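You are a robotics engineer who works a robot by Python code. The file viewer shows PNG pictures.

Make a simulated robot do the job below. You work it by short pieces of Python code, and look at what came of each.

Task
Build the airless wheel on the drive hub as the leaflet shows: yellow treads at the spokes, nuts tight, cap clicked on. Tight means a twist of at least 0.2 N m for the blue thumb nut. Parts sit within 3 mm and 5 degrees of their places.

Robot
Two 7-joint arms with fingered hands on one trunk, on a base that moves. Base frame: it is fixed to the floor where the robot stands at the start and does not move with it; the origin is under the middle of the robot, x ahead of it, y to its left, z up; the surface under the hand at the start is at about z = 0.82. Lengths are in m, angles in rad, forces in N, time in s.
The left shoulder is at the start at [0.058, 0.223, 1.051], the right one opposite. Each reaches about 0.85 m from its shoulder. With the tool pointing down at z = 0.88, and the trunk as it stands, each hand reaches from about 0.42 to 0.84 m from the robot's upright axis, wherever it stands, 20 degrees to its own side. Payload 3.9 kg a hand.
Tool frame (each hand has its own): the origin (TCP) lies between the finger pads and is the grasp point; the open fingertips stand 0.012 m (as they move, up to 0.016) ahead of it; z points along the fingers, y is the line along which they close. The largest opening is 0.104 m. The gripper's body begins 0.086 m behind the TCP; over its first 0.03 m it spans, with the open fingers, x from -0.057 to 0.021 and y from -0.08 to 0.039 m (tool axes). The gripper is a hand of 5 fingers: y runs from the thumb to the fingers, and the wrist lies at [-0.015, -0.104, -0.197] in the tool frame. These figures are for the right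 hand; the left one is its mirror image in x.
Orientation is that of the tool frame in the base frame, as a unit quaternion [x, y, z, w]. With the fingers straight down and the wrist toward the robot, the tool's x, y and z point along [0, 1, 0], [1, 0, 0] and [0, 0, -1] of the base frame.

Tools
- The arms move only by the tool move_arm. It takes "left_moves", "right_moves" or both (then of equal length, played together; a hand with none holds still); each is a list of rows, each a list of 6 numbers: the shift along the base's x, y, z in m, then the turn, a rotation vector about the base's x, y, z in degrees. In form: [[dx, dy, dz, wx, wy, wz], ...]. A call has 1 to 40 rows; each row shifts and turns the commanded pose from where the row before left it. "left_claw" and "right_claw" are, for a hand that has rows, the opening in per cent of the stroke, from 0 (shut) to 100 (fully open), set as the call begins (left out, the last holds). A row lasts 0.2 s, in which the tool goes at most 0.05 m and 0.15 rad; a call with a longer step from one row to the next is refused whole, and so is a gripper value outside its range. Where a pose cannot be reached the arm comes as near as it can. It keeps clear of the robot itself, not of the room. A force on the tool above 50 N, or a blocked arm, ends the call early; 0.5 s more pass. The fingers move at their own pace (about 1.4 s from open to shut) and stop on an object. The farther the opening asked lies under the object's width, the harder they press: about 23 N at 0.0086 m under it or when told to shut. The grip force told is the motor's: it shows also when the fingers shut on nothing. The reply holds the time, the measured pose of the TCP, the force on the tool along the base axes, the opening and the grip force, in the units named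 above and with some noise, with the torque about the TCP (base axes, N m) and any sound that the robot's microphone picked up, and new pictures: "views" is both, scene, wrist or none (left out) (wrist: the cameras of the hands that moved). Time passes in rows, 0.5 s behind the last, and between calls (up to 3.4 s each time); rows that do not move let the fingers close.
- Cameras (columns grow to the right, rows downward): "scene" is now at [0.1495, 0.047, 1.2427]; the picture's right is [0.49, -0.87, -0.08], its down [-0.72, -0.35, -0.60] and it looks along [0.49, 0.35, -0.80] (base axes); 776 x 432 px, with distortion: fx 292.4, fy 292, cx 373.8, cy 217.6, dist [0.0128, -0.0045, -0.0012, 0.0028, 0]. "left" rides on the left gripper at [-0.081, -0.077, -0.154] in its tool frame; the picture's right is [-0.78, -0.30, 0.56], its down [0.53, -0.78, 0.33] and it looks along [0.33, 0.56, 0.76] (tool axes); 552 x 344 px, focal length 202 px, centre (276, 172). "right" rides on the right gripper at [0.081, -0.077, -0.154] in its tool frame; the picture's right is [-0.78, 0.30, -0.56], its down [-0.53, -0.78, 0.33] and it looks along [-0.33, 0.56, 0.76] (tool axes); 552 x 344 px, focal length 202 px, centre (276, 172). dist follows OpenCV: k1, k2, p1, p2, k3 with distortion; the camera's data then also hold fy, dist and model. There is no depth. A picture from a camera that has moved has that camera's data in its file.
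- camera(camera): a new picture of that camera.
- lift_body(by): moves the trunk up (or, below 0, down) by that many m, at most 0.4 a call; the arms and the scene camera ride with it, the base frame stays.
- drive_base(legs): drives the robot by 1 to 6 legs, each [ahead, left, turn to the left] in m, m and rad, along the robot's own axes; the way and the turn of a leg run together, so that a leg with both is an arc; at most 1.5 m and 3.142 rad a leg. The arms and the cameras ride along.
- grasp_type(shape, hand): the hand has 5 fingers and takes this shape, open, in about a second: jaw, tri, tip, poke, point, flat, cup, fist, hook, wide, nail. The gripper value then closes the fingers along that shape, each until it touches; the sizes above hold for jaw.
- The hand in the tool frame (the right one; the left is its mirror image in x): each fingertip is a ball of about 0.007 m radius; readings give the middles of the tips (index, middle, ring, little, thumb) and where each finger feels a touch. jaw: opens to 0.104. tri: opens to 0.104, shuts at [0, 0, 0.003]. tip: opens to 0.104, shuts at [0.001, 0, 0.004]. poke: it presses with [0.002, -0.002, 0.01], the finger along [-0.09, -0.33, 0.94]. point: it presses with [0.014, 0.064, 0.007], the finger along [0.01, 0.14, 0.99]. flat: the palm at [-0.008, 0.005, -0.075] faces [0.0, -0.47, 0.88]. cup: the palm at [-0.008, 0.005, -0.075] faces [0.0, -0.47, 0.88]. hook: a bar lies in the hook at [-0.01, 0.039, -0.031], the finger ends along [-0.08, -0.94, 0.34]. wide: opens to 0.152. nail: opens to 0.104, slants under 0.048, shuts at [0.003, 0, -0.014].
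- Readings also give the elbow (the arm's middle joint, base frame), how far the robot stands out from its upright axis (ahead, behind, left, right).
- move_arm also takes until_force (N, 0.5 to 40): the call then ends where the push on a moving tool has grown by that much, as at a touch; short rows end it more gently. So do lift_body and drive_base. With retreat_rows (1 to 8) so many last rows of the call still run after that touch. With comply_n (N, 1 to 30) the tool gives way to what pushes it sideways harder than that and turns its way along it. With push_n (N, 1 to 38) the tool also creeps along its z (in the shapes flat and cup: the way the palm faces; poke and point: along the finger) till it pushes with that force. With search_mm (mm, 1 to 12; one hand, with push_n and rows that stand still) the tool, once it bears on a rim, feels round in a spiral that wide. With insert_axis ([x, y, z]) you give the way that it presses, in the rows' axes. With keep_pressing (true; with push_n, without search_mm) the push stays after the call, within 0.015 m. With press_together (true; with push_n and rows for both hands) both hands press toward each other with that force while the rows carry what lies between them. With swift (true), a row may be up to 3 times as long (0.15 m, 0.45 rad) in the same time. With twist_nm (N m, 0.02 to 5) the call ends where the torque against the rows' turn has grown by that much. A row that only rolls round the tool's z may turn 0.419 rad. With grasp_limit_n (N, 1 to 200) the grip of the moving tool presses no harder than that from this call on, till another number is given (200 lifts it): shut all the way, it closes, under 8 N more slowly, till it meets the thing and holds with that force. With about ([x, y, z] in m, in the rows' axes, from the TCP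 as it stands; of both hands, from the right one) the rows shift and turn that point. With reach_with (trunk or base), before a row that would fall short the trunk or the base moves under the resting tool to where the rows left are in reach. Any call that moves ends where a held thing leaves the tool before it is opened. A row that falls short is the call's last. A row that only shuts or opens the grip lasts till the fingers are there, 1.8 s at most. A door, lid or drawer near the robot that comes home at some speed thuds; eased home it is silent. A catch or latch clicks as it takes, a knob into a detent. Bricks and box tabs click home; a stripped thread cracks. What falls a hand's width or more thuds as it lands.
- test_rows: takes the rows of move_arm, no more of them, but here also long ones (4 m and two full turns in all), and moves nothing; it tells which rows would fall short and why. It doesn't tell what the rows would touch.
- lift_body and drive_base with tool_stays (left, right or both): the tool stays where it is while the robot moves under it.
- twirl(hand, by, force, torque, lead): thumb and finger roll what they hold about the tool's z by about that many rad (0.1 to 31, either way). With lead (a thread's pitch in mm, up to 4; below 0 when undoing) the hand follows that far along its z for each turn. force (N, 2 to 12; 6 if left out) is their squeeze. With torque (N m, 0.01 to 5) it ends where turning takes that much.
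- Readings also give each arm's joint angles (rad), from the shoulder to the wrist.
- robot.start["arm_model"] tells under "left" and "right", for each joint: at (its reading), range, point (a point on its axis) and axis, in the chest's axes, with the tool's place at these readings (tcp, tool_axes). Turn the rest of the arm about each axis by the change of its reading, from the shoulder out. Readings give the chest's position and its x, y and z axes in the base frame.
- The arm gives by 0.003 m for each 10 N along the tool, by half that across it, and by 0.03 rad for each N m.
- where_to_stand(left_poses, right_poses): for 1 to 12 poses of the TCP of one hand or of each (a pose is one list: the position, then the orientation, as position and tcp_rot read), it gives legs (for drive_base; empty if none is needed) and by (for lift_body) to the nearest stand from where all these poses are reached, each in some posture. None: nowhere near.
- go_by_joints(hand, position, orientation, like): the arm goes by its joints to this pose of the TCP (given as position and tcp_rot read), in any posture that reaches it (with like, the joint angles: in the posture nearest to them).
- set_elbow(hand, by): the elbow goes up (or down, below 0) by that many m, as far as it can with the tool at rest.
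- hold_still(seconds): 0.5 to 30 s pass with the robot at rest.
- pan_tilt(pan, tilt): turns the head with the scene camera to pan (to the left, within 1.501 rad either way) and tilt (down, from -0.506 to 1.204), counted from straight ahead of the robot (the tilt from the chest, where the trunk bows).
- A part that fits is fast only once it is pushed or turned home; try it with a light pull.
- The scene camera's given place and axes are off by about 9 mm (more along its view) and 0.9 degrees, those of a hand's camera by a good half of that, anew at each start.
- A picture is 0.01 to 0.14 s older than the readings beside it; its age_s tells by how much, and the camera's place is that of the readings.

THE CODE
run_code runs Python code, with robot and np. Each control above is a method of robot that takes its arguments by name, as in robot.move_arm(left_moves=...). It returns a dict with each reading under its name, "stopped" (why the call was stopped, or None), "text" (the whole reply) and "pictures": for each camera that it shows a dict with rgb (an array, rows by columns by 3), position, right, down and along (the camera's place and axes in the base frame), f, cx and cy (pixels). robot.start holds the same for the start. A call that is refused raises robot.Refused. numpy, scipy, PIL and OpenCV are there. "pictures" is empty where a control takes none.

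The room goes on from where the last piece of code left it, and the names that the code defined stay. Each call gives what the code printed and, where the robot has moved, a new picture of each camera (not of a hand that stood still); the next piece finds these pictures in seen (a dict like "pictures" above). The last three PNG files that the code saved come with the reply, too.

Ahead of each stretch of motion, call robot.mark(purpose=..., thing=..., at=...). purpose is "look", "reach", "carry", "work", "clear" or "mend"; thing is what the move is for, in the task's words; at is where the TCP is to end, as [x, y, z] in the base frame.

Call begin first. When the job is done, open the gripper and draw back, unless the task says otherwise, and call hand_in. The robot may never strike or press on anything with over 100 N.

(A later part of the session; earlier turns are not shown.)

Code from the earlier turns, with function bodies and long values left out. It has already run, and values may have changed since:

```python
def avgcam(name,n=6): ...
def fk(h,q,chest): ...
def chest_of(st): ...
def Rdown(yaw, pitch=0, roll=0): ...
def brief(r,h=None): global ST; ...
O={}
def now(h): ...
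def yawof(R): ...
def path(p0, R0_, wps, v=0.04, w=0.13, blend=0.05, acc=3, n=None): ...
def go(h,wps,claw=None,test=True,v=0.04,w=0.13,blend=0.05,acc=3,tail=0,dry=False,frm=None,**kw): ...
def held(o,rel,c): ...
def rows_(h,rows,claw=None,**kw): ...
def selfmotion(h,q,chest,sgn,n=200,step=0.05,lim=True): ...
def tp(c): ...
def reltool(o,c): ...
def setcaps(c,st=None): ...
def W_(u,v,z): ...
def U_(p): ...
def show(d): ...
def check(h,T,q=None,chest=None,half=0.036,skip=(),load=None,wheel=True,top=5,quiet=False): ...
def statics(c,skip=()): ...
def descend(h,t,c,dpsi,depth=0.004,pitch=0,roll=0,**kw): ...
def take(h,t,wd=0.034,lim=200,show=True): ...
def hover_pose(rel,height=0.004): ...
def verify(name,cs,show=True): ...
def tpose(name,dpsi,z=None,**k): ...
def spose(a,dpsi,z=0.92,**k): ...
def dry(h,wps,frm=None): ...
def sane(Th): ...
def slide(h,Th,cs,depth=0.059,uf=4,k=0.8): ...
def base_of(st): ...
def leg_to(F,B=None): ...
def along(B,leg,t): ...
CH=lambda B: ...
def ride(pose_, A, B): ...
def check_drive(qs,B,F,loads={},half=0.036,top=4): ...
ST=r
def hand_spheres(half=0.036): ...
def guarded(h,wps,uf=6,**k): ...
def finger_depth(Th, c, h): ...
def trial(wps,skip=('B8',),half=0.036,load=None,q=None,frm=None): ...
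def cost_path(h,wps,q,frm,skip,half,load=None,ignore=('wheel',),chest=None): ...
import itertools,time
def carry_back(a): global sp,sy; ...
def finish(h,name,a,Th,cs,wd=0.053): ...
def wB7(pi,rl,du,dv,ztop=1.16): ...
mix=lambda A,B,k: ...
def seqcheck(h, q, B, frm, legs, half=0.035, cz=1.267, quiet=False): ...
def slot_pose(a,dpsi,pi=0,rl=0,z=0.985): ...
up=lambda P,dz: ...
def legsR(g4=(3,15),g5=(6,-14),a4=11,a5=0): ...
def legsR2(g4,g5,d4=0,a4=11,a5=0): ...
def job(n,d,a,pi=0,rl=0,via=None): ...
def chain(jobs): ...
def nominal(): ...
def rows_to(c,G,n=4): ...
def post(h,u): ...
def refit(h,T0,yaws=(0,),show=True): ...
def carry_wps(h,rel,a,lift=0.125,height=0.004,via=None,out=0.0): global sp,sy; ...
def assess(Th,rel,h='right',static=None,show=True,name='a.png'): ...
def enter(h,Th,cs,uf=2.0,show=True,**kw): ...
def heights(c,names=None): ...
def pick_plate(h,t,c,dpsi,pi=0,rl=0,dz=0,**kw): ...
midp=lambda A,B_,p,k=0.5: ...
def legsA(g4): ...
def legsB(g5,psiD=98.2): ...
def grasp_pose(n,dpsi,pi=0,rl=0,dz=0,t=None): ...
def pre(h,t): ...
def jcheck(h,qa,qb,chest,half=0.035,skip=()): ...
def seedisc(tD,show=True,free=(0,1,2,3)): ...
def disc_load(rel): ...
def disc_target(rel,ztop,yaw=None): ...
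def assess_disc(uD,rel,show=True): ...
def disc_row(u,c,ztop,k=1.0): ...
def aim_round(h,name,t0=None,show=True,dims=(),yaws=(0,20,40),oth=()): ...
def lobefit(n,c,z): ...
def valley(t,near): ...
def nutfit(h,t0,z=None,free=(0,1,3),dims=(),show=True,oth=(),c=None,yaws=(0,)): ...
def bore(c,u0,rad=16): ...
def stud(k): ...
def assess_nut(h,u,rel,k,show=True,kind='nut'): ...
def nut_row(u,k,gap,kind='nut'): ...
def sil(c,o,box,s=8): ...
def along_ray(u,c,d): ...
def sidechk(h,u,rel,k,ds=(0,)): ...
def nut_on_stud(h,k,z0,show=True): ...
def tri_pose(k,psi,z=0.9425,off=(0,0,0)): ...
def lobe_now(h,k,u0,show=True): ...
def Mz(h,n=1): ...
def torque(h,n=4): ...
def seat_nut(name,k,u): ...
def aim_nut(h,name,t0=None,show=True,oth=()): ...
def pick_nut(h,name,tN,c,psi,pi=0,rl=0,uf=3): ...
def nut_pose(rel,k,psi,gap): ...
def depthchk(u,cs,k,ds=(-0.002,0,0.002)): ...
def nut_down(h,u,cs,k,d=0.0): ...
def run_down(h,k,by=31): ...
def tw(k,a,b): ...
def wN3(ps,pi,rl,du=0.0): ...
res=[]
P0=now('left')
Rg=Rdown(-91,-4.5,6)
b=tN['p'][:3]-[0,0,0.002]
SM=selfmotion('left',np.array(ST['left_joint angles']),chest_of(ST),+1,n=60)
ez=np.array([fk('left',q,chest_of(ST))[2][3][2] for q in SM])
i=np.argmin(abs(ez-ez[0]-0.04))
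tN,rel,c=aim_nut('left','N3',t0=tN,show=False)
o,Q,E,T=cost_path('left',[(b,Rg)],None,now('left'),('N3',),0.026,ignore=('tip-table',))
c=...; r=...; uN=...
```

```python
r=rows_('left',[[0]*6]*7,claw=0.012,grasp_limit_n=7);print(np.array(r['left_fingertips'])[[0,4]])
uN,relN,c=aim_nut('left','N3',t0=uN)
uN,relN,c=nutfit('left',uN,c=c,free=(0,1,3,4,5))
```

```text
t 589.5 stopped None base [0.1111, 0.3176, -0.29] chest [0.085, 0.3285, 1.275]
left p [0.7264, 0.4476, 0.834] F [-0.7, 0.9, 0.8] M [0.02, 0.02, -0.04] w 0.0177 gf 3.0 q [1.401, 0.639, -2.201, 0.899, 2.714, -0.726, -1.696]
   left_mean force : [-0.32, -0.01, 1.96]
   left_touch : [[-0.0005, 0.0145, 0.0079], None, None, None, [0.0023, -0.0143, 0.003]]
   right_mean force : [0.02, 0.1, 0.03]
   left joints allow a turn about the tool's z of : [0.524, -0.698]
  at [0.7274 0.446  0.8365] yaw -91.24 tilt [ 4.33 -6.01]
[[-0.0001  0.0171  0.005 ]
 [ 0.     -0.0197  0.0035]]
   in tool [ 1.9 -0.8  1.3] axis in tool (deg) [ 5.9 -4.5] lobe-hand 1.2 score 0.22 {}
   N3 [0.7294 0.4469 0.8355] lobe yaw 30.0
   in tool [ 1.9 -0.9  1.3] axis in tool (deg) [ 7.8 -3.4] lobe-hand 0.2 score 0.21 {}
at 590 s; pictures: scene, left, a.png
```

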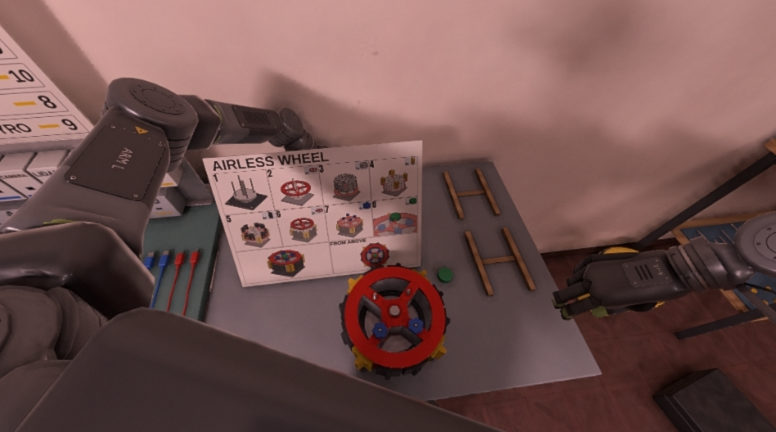

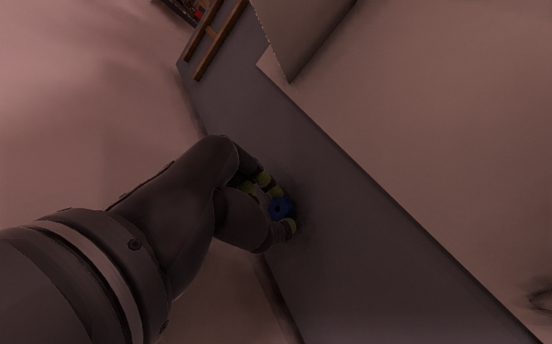

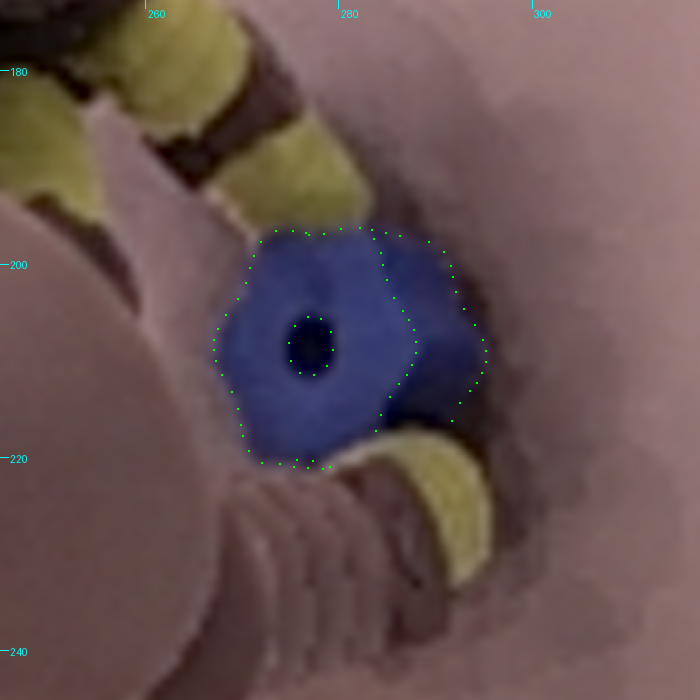

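```python
robot.mark(purpose='carry',thing='blue thumb nut',at=[float(x) for x in stud(3)])
r=rows_('left',[[0]*6]*2+[[0,0,0.002,0,0,0],[0,0,0.005,0,0,0],[0,0,0.008,0,0,0]],claw=0.0,grasp_limit_n=7);print(np.array(r['left_fingertips'])[[0,4]])
c=setcaps(avgcam('left',6));held(uN,relN,c)
uN,relN,c=nutfit('left',uN,c=c,free=(0,1,3,4,5),yaws=(0,-20,20))
```

```text
t 591.1 stopped None base [0.1111, 0.3175, -0.29] chest [0.0863, 0.3288, 1.2735]
left p [0.7281, 0.4451, 0.8494] F [0.4, -0.7, -0.5] M [0.02, 0.01, -0.04] w 0.0176 gf 2.8 q [1.422, 0.672, -2.154, 0.949, 2.623, -0.733, -1.627]
   left_touch : [[0.0, 0.0121, 0.0054], None, None, None, [0.0017, -0.0138, 0.003]]
   left joints allow a turn about the tool's z of : [0.524, -0.524]
  at [0.7273 0.4467 0.8499] yaw -91.19 tilt [ 4.47 -6.06]
[[-0.0001  0.0171  0.005 ]
 [ 0.     -0.0197  0.0035]]
   in tool [ 1.8 -0.7  1.3] axis in tool (deg) [ 7.2 -2.4] lobe-hand 0.6 score 0.24 {}
at 591 s; pictures: scene, left, a.png
```

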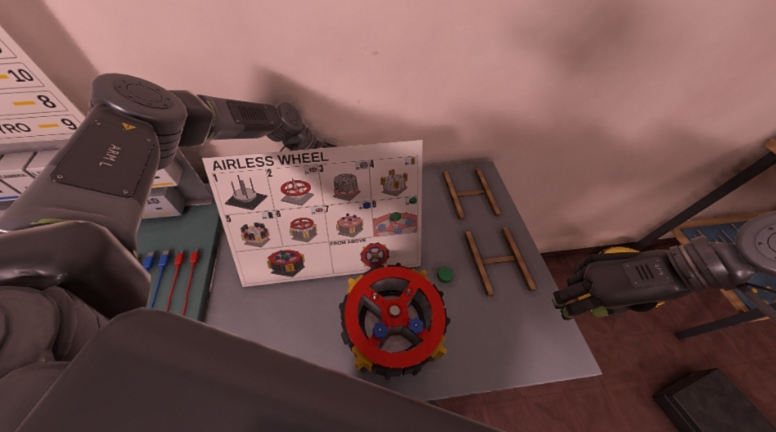

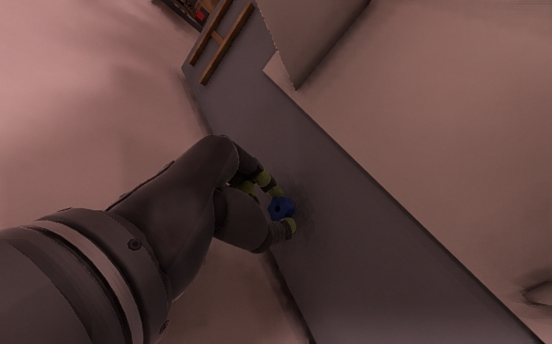

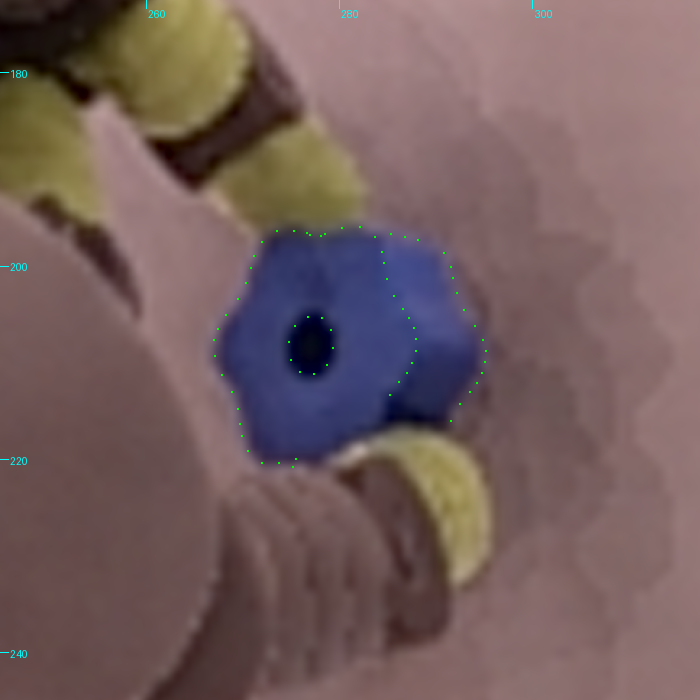

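```python
uu=dict(uN);uu['p']=uN['p'].copy();uu['p'][4:]=0;uu=along_ray(uu,c,-0.0007);relN=reltool(uu,c);uN=uu;print(np.round(relN[0]*1000,1),np.round(np.degrees(relN[1][:2,2]),1))
p0,R0=now('left');pt,Rt=nut_pose(relN,3,-127,0.004)
w=[(p0+[0,0,0.12],R0),(np.r_[p0[:2],1.135]-W_(0.005,0,0),R0),(np.array([0.60,0.42,1.16]),mix(R0,Rt,0.3)),(np.array([0.45,0.31,1.06]),mix(R0,Rt,0.9)),(pt+[0,0,0.03],Rt),(pt,Rt)]
LDN=np.array([[0,0,0.008,0.014]])
rows,T=path(p0,R0,w,blend=0.035,v=0.035);o,Q,E=check('left',T,skip=('N3',),half=0.019,top=8,load=LDN)
if min(x[0] for x in o if 'wheel' not in x[1] and 'table' not in x[1])>=9:
    r=go('left',w,blend=0.035,v=0.035,tail=1)
    uN,relN,cs=sidechk('left',uN,relN,3);depthchk(uN,cs,3)
```

```text
[ 1.5 -1.   0.5] [ 5.9 -4.6]
 check left [(-3, 'load-wheel', 24), (6, 'tip-wheel', 24), (10, 'hand-leaflet', 3), (14, 'arm-wall', 0), (17, 'tip-table', 0), (21, 'hand-wall', 1), (24, 'arm-leaflet', 0), (28, 'hand-wheel', 24)] ikerr 0.0 q_end [ 2.08  0.2  -2.53  2.19  2.08 -0.05 -0.73] margin 0.03 j 3
t 597.2 stopped None base [0.1111, 0.3175, -0.29] chest [0.0847, 0.3277, 1.2731]
left p [0.3764, 0.2575, 0.9638] F [0.2, -0.8, 0.2] M [0.04, 0.02, 0.01] w 0.0168 gf 3.3 q [1.798, 0.473, -2.206, 2.176, 1.562, -0.454, -0.387]
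   left_touch : [[0.0011, 0.013, 0.0055], None, None, None, [0.0025, -0.0132, 0.0031]]
   left joints allow a turn about the tool's z of : [3.316, 0.0]
  at [0.377  0.2564 0.9654] err mm [ 0.5 -0.6  1.1] rot err [ 0.03  0.23 -0.11] rows 25
   top centre minus stud tip mm [ 0.68 -0.15 21.55] in tool [ 1.6 -0.9  0.6] lobe yaw 53.1
    -0.002 [0.2 1.3 8. ]
    0 [ 0.7 -0.1  6. ]
    0.002 [ 1.1 -1.6  4. ]
at 597 s; pictures: scene, left, a.png, b.png
```

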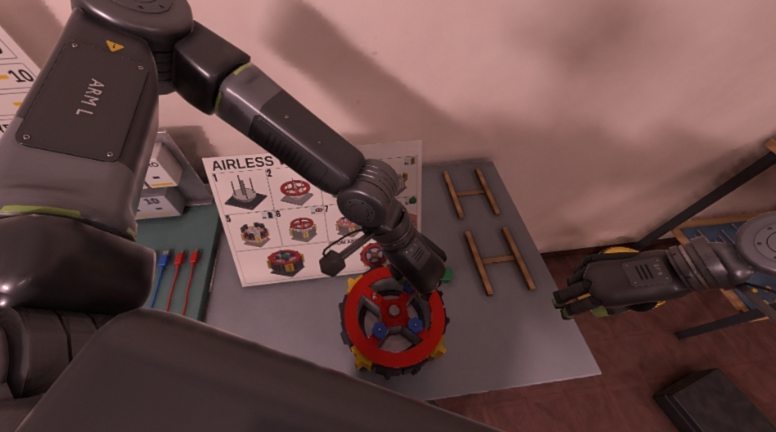

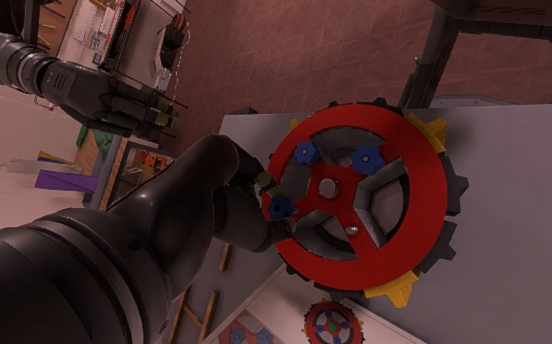

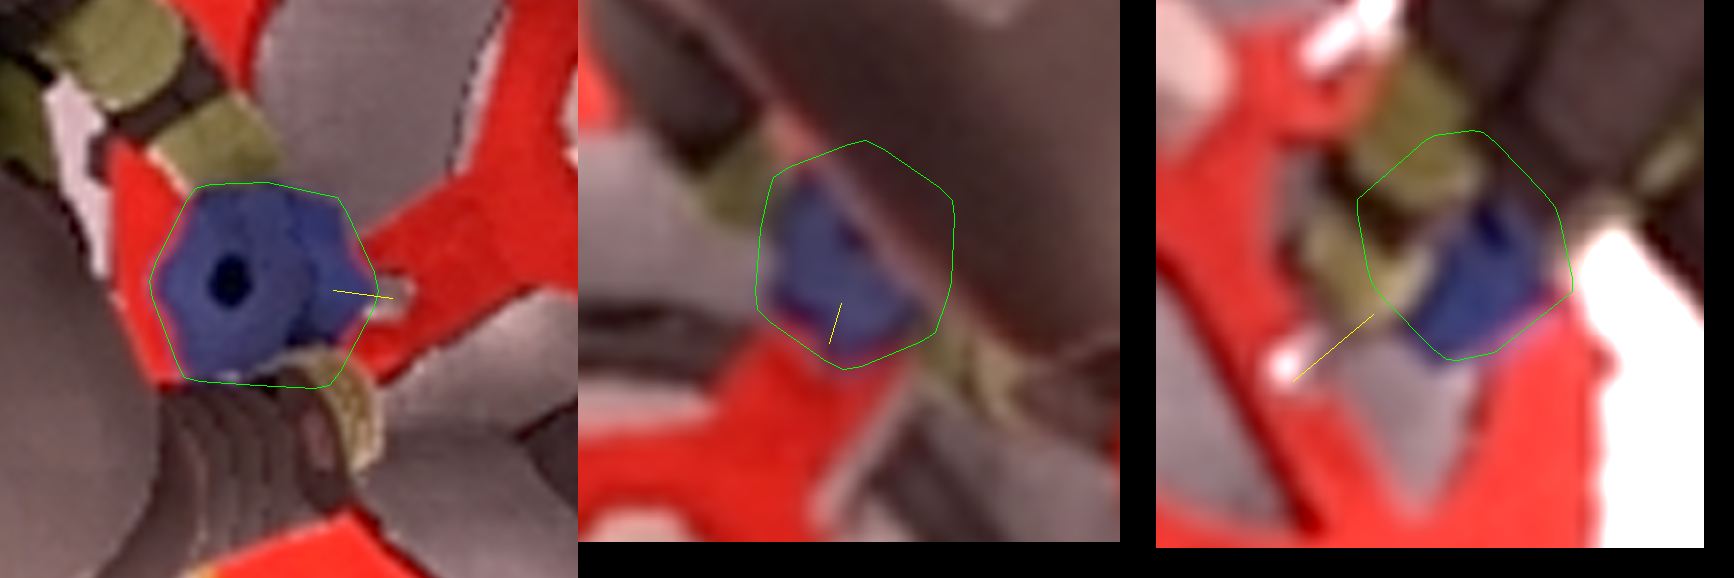

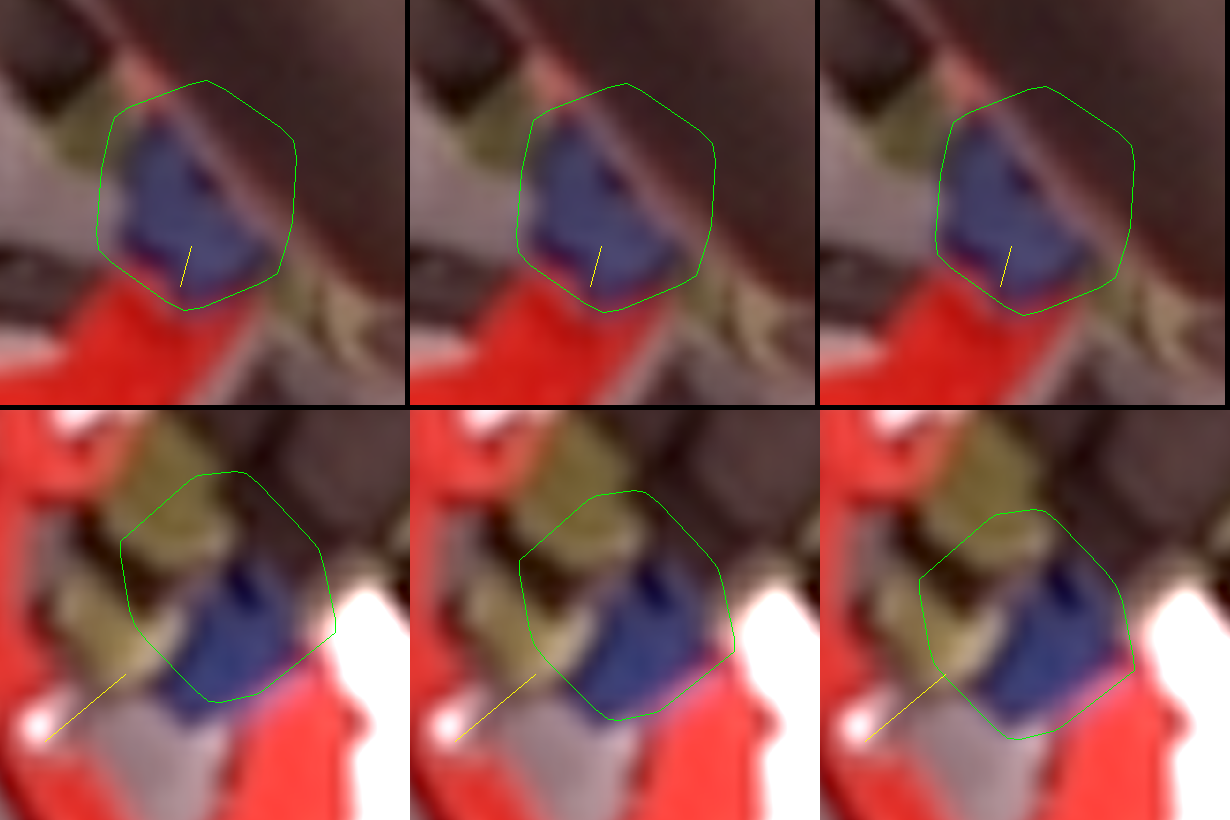

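```python
uN,relN,cs=nut_down('left',uN,cs,3,0.0012)
```

```text
t 600.7 stopped stopped in row 15 (left hand): the force on the tool changed by as much as was asked; the commanded pose now lies on the row's line, as far along as the tool got base [0.1111, 0.3175, -0.29] chest [0.0846, 0.3278, 1.2731]
left p [0.3757, 0.2581, 0.9485] F [-1.3, 0.8, 0.3] M [-0.02, 0.02, -0.03] w 0.018 gf 3.7 q [1.761, 0.464, -2.222, 2.162, 1.499, -0.438, -0.358]
   left_touch : [[0.0005, 0.012, 0.0049], None, None, None, [0.0007, -0.0141, 0.003]]
   left joints allow a turn about the tool's z of : [0.0, 0.0]
   stopped in row 15 (left hand) : the force on the tool changed by as much as was asked; the commanded pose now lies on the row's line, as far along as the tool got
  at [0.3751 0.2572 0.9499] yaw -126.9 tilt [ 0.24 -7.24]
sank 15.6 of 15.3 expected
   top centre minus stud tip mm [-0.01 -0.45  5.25] in tool [ 2.3 -0.6  1.8] lobe yaw 52.6
at 601 s; pictures: scene, left, a.png
```

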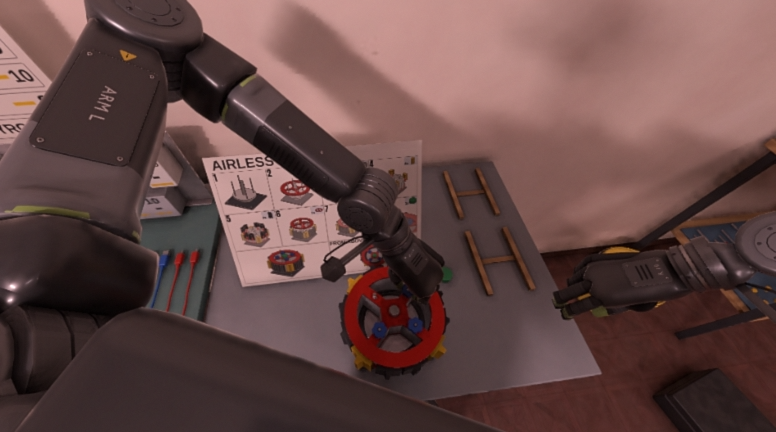

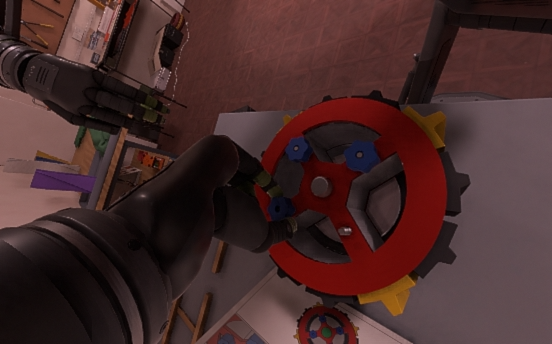

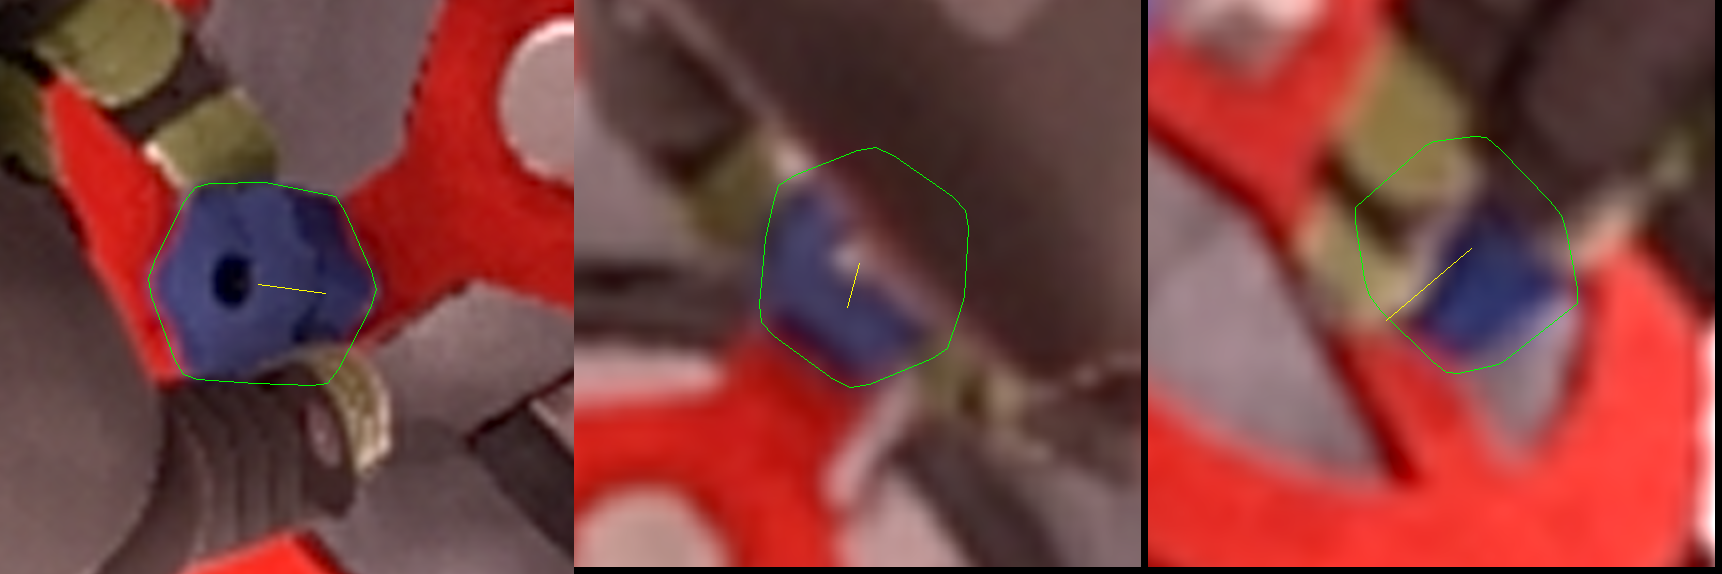

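```python
def upright(h,u,c,psi=None):
    p,R=tp(c);Rt=Rdown(yawof(R) if psi is None else psi);pt=u['p'][:3]-Rt@np.array([-0.0006,0.0006,-0.0018])
    rows=path(p,R,[(pt,Rt)],v=0.01,w=0.05,acc=1)[0];rows=[[0.]*6]*2+rows;print(robot.test_rows(**{h+'_moves':rows})['text'].split('\n')[0])
    return rows_(h,rows,claw=0.031)
robot.mark(purpose='work',thing='blue thumb nut',at=[float(x) for x in stud(3)])
r=upright('left',uN,cs[0])
r=robot.twirl(hand='left',by=19.3,force=6,lead=1.4);brief(r,'left');print(r['text'][-120:])
uN,cs=nut_on_stud('left',3,0.946)
```

```text
every row is in reach
t 603.1 stopped None base [0.1111, 0.3175, -0.29] chest [0.0853, 0.327, 1.278]
left p [0.3795, 0.2569, 0.9444] F [-0.8, 0.0, 0.1] M [-0.02, -0.01, -0.03] w 0.0325 gf 0.0 q [1.62, 0.541, -2.105, 2.058, 1.794, -0.534, -0.688]
   left joints allow a turn about the tool's z of : [3.142, -0.175]
  at [0.3809 0.2561 0.9449] yaw -127.04 tilt [ 0.02 -0.17]
t 665.3 stopped it turns too hard, or the strokes slip, at about 0.16 N m base [0.1111, 0.3176, -0.29] chest [0.0854, 0.327, 1.2781]
left p [0.3792, 0.2573, 0.9412] F [0.6, 0.0, -0.6] M [-0.01, 0.04, -0.01] w 0.0279 gf 0.1 q [1.609, 0.538, -2.108, 2.053, 1.782, -0.529, -0.684]
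   left_mean force : [0.17, -0.72, 0.25]
   right_mean force : [0.02, 0.12, 0.16]
   fingers rolled : 19.076
   strokes : 30
lt: [0.298, 0.949]
fingers rolled: 19.076
strokes: 30
stopped: it turns too hard, or the strokes slip, at about 0.16 N m
   top minus stud tip mm [ 0.2  -0.01  1.46] lobe yaw 8.1 score 0.35 in tool [-1.8  0.7 -3.4]
at 665 s; pictures: scene, left, a.png
```

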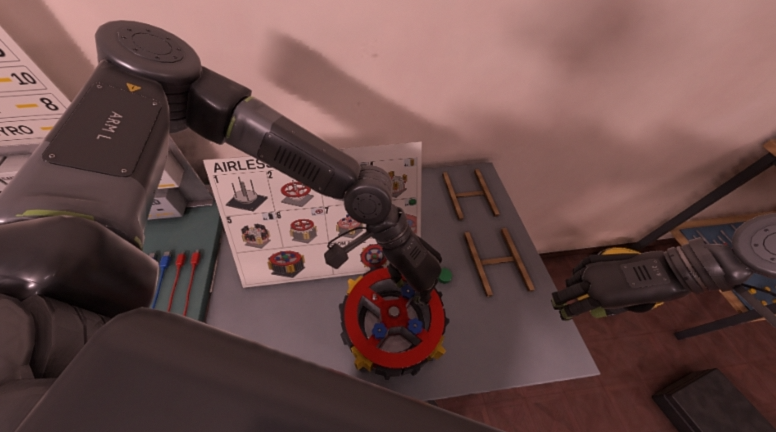

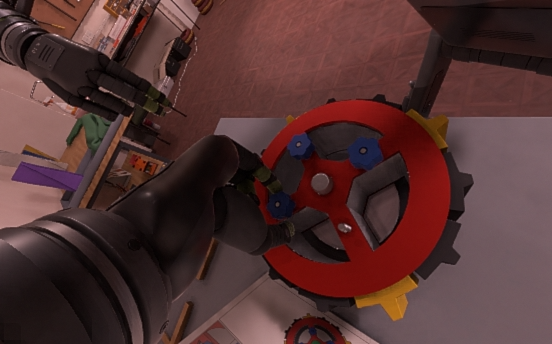

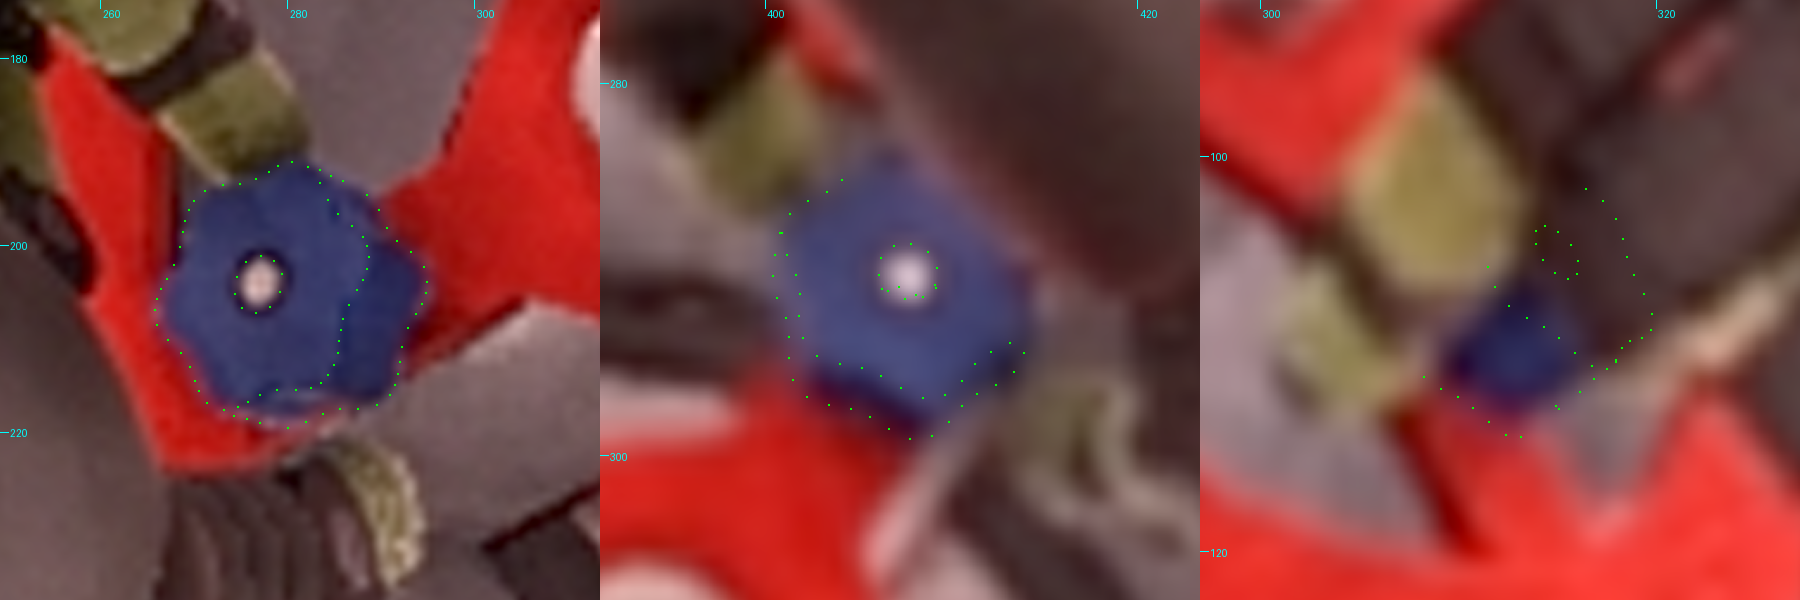

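```python
seat_nut('N3',3,uN)
p0,R0=now('left');b=O['N4']['p'][:3]-[0,0,0.001];print(U_(b));res=[]
def wN4(ps,pi,rl,du=0.0,dv=0.0):
    Rg=Rdown(ps,pi,rl);off=W_(du,dv,0)
    return [(p0+[0,0,0.05],R0),(np.array([0.47,0.45,1.12]),Rdown(-95,0,0)),(np.array([0.60,0.62,1.15]),Rdown(-40,pi,rl)),(np.array([b[0],b[1],1.10])+off,Rg),(np.array([b[0],b[1],0.91])+off,Rg),(np.array([b[0],b[1],0.865]),Rg),(b,Rg)]
for ps,pi,rl,du in itertools.product((-6,-2,2,6),(-5,),(-5,-2,1),(0,0.012)):
    o,Q,E,T=cost_path('left',wN4(ps,pi,rl,du),None,(p0,R0),('N4',),0.026,ignore=('wheel','tip-table'));res.append((o[0][0]+0.1*o[1][0],(ps,pi,rl,du),o[:5],round(E.max()*1000,1),np.round(Q[-1],2)))
for x in sorted(res,key=lambda x:-x[0])[:6]:print(x[1:])
```

```text
[0.7636 0.5736 0.8345]
((2, -5, -5, 0.012), [(10, 'hand-panel', 27), (12, 'arm-panel', 30), (13, 'hand-leaflet', 30), (15, 'arm-leaflet', 28), (16, 'hand-bench', 30)], np.float64(0.0), array([ 1.48,  1.23, -2.29,  1.45,  0.94, -0.3 ,  1.19]))
((6, -5, -5, 0.012), [(9, 'arm-leaflet', 28), (12, 'hand-panel', 27), (15, 'hand-bench', 30), (17, 'hand-leaflet', 28), (19, 'arm-panel', 30)], np.float64(0.0), array([ 1.48,  1.23, -2.29,  1.46,  0.85, -0.35,  1.34]))
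((6, -5, -5, 0), [(8, 'arm-leaflet', 28), (10, 'hand-leaflet', 27), (12, 'hand-panel', 28), (15, 'hand-bench', 30), (19, 'arm-panel', 30)], np.float64(0.0), array([ 1.49,  1.23, -2.3 ,  1.46,  0.84, -0.35,  1.35]))
((-2, -5, -2, 0.012), [(6, 'hand-leaflet', 29), (11, 'arm-leaflet', 27), (15, 'hand-panel', 26), (16, 'arm-panel', 29), (20, 'hand-bench', 29)], np.float64(0.0), array([ 1.48,  1.22, -2.29,  1.45,  0.94, -0.32,  1.1 ]))
((2, -5, -5, 0), [(6, 'hand-leaflet', 27), (11, 'hand-panel', 27), (12, 'arm-panel', 30), (15, 'arm-leaflet', 28), (16, 'hand-bench', 30)], np.float64(0.0), array([ 1.49,  1.23, -2.31,  1.45,  0.93, -0.3 ,  1.2 ]))
((-2, -5, -5, 0.012), [(6, 'arm-panel', 29), (8, 'hand-panel', 26), (9, 'hand-leaflet', 29), (17, 'hand-bench', 29), (20, 'hand-wall', 25)], np.float64(0.0), array([ 1.49,  1.23, -2.31,  1.42,  1.07, -0.26,  1.  ]))
at 665 s; pictures: none, as the robot has not moved
```

```python
w=wN4(2,-6,-4,0.010);Rg=w[-1][1];off=W_(0.010,0,0);w1=w[:4]+[(np.array([b[0],b[1],0.975])+off,Rg)]
o,Q,E,T=cost_path('left',w1,None,(p0,R0),('N4',),0.026,ignore=('wheel',));print(o[:5],np.round(Q[-1],2))
robot.mark(purpose='reach',thing='blue thumb nut',at=[float(x) for x in b])
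r=go('left',w1,claw=0.036,blend=0.035,tail=1)
tN,rel,c=aim_nut('left','N4');b=tN['p'][:3]-[0,0,0.001];print(U_(b))
o,Q,E,T=cost_path('left',[(np.array([b[0],b[1],0.91])+off,Rg),(np.array([b[0],b[1],0.865]),Rg),(b,Rg)],None,now('left'),('N4',),0.026,ignore=('tip-table',));print(o[:6],np.round(Q[-1],2))
```

```text
[(15, 'hand-panel', 26), (21, 'hand-wall', 26), (28, 'tip-wall', 26), (43, 'tip-leaflet', 14), (58, 'hand-leaflet', 26)] [ 1.88  1.43 -2.23  1.64  1.28 -0.73  0.73]
t 671.8 stopped None base [0.1111, 0.3175, -0.29] chest [0.0844, 0.3301, 1.2733]
left p [0.6814, 0.6778, 0.9774] F [-0.7, 0.1, 0.2] M [-0.01, -0.01, 0.01] w 0.0368 gf 0.2 q [1.792, 1.45, -2.105, 1.667, 1.253, -0.766, 0.73]
   left joints allow a turn about the tool's z of : [1.92, -2.793]
  at [0.6813 0.6791 0.9772] err mm [-2.6  1.   2.2] rot err [-0.19 -0.44 -0.07] rows 27
   in tool [  9.    4.8 141.6] axis in tool (deg) [-4.2 -5.6] lobe-hand 21.0 score 0.17 {}
   N4 [0.6724 0.6774 0.8355] lobe yaw 22.9
[0.7621 0.5746 0.8345]
[(11, 'hand-panel', 2), (12, 'hand-leaflet', 3), (13, 'arm-leaflet', 4), (15, 'arm-panel', 6), (16, 'hand-bench', 6), (21, 'hand-table', 6)] [ 1.45  1.25 -2.21  1.46  1.   -0.37  1.09]
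at 672 s; pictures: scene, left, a.png
```

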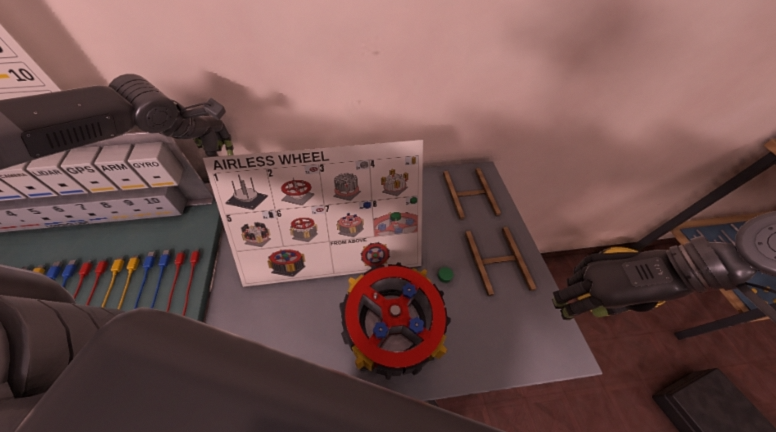

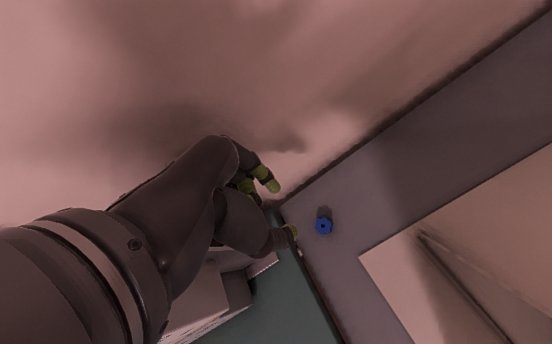

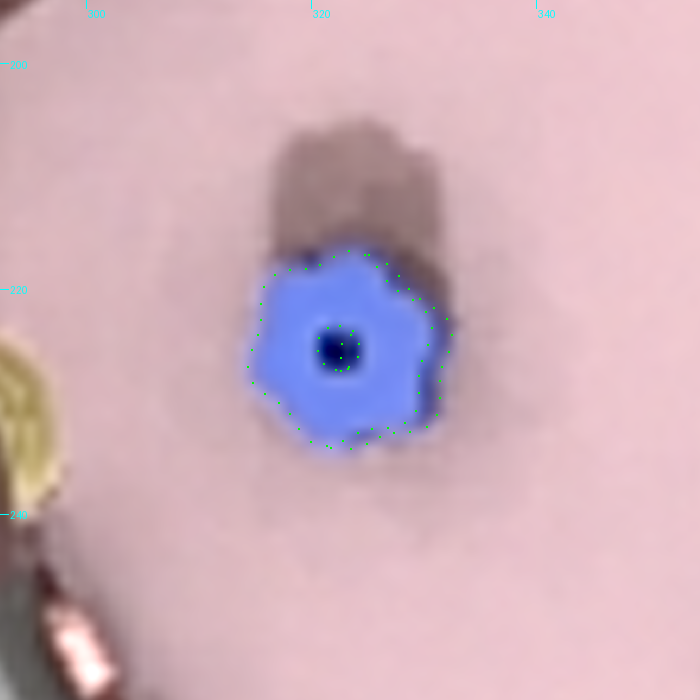

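```python
r=go('left',[(np.array([b[0],b[1],0.91])+off,Rg),(np.array([b[0],b[1],0.864]),Rg)],v=0.02,acc=1,blend=0.015,until_force=3.5)
if r['stopped'] is None:
    tN,rel,c=aim_nut('left','N4',t0=tN,show=False);b=tN['p'][:3]-[0,0,0.001]
    o,Q,E,T=cost_path('left',[(b,Rg)],None,now('left'),('N4',),0.026,ignore=('tip-table',));print(o[:5],np.round(Q[-1],2))
    if o[0][0]>=8:
        G=(tN['p'][:3]+[0,0,-0.004]-0.0035*Rg[:,2],Rg)
        r=rows_('left',rows_to(c,G,n=5),until_force=3)
        uN,relN,c=aim_nut('left','N4',t0=tN);print(r.get('left_touch'))
```

```text
t 676.8 stopped None base [0.1111, 0.3175, -0.29] chest [0.0854, 0.3301, 1.2695]
left p [0.6729, 0.6773, 0.8597] F [0.3, -0.2, -0.4] M [-0.01, 0.0, -0.01] w 0.0368 gf 0.0 q [1.501, 1.314, -2.154, 1.539, 1.059, -0.475, 0.983]
   left joints allow a turn about the tool's z of : [0.0, -2.443]
  at [0.673  0.6762 0.8625] err mm [ 0.6 -1.3 -1.5] rot err [ 0.27  0.17 -0.12] rows 6
   in tool [ 2.2  3.4 26.7] axis in tool (deg) [-3.7 -6.2] lobe-hand 19.4 score 0.21 {}
   N4 [0.6735 0.6767 0.8355] lobe yaw 21.3
[(11, 'arm-leaflet', 0), (13, 'hand-panel', 3), (15, 'arm-panel', 3), (15, 'hand-leaflet', 3), (17, 'hand-bench', 3)] [ 1.42  1.26 -2.16  1.47  1.01 -0.39  1.06]
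t 678.6 stopped None base [0.1111, 0.3175, -0.29] chest [0.0854, 0.33, 1.2695]
left p [0.6739, 0.678, 0.8354] F [-0.4, -0.2, 0.4] M [0.0, 0.02, 0.02] w 0.0368 gf 0.0 q [1.422, 1.267, -2.149, 1.477, 1.011, -0.414, 1.054]
   left joints allow a turn about the tool's z of : [0.0, -2.269]
  at [0.6743 0.6776 0.8362] yaw 2.37 tilt [-4.02  5.93]
   in tool [-0.8 -2.2  1. ] axis in tool (deg) [-3.7 -6.1] lobe-hand 18.2 score 0.21 {}
   N4 [0.6721 0.6766 0.8355] lobe yaw 20.6
None
at 679 s; pictures: scene, left, a.png
```

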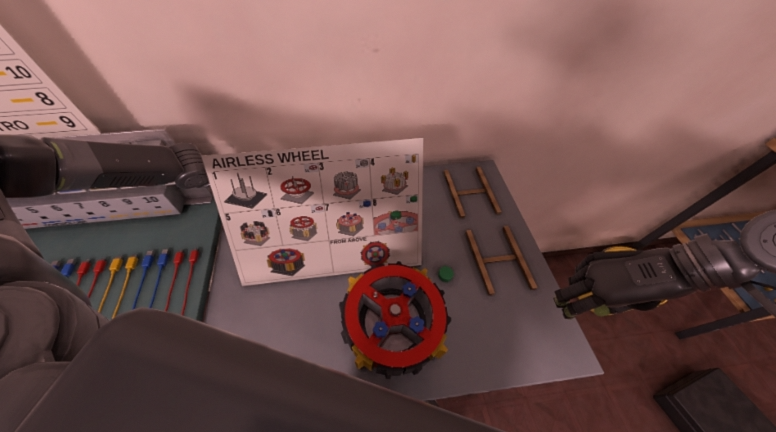

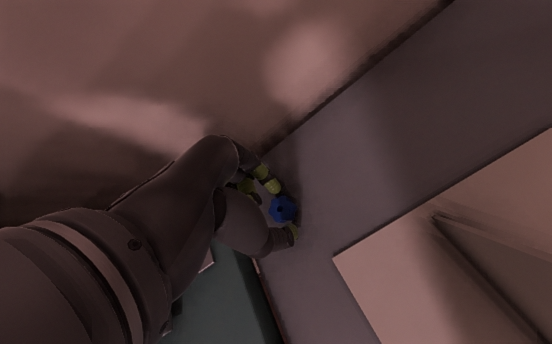

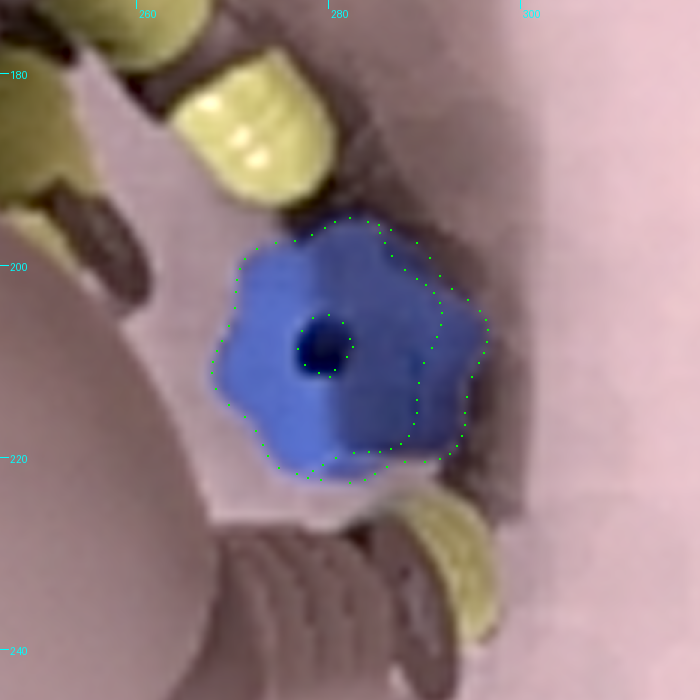

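```python
import inspect
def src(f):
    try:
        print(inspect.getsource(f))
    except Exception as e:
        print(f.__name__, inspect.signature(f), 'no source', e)
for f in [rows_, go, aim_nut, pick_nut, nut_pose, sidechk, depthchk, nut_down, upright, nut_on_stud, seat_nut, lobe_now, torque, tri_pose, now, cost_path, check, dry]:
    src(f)
print(now('left'))
```

```text
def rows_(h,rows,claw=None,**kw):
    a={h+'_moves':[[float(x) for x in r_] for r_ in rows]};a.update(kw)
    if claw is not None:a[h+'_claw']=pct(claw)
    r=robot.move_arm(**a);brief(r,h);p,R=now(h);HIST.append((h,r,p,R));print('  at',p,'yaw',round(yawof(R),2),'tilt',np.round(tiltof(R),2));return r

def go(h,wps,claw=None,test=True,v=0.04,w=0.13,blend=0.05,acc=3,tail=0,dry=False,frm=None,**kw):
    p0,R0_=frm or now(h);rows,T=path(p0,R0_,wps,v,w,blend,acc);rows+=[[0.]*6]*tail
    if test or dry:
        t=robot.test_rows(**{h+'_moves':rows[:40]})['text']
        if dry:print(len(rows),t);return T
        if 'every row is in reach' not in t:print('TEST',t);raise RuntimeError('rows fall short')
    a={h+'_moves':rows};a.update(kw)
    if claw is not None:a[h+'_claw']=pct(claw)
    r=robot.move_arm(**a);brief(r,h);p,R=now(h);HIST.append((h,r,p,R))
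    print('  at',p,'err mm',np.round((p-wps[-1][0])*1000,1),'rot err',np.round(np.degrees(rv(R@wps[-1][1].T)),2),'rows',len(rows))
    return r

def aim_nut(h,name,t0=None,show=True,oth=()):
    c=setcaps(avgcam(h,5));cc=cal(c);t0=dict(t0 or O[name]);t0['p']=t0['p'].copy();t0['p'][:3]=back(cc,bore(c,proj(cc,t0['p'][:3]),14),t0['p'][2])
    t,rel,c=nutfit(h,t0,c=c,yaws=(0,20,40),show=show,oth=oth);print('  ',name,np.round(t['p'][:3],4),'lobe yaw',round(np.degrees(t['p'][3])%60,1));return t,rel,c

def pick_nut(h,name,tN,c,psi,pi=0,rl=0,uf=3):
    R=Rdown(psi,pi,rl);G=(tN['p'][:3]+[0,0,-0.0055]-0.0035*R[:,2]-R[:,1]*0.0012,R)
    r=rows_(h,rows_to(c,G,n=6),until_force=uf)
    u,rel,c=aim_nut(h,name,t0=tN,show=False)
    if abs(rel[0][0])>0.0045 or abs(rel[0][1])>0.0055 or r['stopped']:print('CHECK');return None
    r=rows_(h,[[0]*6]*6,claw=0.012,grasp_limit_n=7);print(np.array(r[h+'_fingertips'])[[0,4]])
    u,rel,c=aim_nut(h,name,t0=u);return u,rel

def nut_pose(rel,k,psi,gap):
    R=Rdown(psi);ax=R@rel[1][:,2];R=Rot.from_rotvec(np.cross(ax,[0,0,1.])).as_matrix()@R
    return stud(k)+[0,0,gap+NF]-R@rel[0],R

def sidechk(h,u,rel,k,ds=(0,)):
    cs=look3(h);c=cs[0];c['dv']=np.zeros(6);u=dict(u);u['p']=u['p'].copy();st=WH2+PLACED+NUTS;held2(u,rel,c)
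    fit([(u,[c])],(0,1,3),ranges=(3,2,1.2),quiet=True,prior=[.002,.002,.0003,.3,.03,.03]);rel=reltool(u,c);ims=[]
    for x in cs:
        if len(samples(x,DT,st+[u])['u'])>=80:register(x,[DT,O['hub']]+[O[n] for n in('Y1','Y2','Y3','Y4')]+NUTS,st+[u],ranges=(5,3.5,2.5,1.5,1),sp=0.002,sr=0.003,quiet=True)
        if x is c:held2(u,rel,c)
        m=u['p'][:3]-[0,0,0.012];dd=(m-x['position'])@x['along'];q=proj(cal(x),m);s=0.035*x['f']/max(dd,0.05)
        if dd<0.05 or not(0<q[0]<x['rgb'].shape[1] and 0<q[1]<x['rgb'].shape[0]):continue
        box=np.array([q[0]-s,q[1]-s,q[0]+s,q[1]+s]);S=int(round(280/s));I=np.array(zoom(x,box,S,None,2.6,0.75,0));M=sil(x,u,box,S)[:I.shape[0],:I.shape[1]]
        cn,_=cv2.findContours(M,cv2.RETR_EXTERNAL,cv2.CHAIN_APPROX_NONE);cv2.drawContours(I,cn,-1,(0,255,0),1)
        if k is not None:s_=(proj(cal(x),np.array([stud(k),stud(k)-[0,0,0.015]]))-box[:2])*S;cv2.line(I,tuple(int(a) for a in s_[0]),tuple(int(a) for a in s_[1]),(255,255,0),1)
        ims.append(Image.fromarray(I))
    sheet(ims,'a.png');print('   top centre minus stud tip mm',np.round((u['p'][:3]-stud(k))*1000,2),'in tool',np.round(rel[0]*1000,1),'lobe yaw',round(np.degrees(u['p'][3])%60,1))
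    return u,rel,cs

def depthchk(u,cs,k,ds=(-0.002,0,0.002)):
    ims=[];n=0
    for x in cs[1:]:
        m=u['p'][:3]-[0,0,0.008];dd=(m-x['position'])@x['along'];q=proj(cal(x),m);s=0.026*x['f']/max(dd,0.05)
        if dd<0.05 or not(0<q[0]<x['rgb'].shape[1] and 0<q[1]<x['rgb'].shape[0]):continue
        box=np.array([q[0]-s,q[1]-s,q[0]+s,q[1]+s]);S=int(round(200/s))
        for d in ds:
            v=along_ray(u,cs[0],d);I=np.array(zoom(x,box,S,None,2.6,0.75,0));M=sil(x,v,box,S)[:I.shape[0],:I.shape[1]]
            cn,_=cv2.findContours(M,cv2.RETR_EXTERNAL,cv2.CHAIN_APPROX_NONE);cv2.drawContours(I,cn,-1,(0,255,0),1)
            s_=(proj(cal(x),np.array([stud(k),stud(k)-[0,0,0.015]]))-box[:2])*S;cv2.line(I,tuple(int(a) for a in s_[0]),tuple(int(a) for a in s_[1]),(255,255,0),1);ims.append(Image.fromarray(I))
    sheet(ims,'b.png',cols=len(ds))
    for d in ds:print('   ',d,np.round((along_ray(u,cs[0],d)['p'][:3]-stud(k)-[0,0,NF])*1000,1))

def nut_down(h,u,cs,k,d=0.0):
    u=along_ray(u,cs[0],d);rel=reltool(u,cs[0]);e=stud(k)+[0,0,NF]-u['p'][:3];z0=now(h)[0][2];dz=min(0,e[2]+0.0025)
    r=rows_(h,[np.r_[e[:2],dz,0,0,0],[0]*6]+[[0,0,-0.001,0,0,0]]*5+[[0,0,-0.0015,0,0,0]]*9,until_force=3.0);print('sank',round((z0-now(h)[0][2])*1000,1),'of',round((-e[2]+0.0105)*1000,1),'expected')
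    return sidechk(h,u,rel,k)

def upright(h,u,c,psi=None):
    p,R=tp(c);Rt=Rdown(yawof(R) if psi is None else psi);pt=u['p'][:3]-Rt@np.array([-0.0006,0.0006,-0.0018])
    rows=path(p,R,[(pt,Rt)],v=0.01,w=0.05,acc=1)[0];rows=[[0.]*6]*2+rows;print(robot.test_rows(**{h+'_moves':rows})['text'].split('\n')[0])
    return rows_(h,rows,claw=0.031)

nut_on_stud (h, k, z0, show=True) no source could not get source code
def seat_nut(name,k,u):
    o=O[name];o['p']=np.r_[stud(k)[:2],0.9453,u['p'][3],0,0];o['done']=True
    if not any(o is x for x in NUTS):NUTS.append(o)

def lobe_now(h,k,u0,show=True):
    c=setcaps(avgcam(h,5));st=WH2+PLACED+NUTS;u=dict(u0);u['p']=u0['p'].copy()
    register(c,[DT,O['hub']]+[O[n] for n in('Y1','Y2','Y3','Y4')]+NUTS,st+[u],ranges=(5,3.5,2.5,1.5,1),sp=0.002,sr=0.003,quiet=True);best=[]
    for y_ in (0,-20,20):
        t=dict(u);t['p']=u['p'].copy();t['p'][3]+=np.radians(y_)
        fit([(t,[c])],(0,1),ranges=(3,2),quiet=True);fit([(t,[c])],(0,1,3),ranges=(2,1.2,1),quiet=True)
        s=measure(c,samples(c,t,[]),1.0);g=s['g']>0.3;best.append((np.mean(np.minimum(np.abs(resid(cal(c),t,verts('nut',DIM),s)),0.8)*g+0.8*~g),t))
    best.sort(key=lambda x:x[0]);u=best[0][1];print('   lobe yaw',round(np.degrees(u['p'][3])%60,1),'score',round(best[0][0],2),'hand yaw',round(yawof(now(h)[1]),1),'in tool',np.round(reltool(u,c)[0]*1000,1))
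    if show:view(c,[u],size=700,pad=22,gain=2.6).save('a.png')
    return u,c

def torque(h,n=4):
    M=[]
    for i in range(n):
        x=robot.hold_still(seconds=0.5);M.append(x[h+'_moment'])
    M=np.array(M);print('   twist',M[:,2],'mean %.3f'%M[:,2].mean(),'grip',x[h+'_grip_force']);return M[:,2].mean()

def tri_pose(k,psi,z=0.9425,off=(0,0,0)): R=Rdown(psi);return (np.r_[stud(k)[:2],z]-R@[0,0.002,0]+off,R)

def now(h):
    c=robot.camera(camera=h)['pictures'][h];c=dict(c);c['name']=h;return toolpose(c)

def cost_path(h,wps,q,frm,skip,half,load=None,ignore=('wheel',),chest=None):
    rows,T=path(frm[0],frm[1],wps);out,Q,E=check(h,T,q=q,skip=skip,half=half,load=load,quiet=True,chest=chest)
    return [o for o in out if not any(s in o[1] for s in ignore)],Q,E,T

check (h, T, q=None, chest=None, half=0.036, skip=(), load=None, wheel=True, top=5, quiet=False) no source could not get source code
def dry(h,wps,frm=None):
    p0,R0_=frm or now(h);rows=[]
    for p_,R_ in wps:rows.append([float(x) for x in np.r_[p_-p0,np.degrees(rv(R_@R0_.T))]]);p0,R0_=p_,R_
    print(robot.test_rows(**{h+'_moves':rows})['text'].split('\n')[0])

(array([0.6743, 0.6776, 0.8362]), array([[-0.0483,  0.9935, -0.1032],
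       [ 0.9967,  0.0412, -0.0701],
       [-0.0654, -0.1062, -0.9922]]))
at 679 s; pictures: none, as the robot has not moved
```

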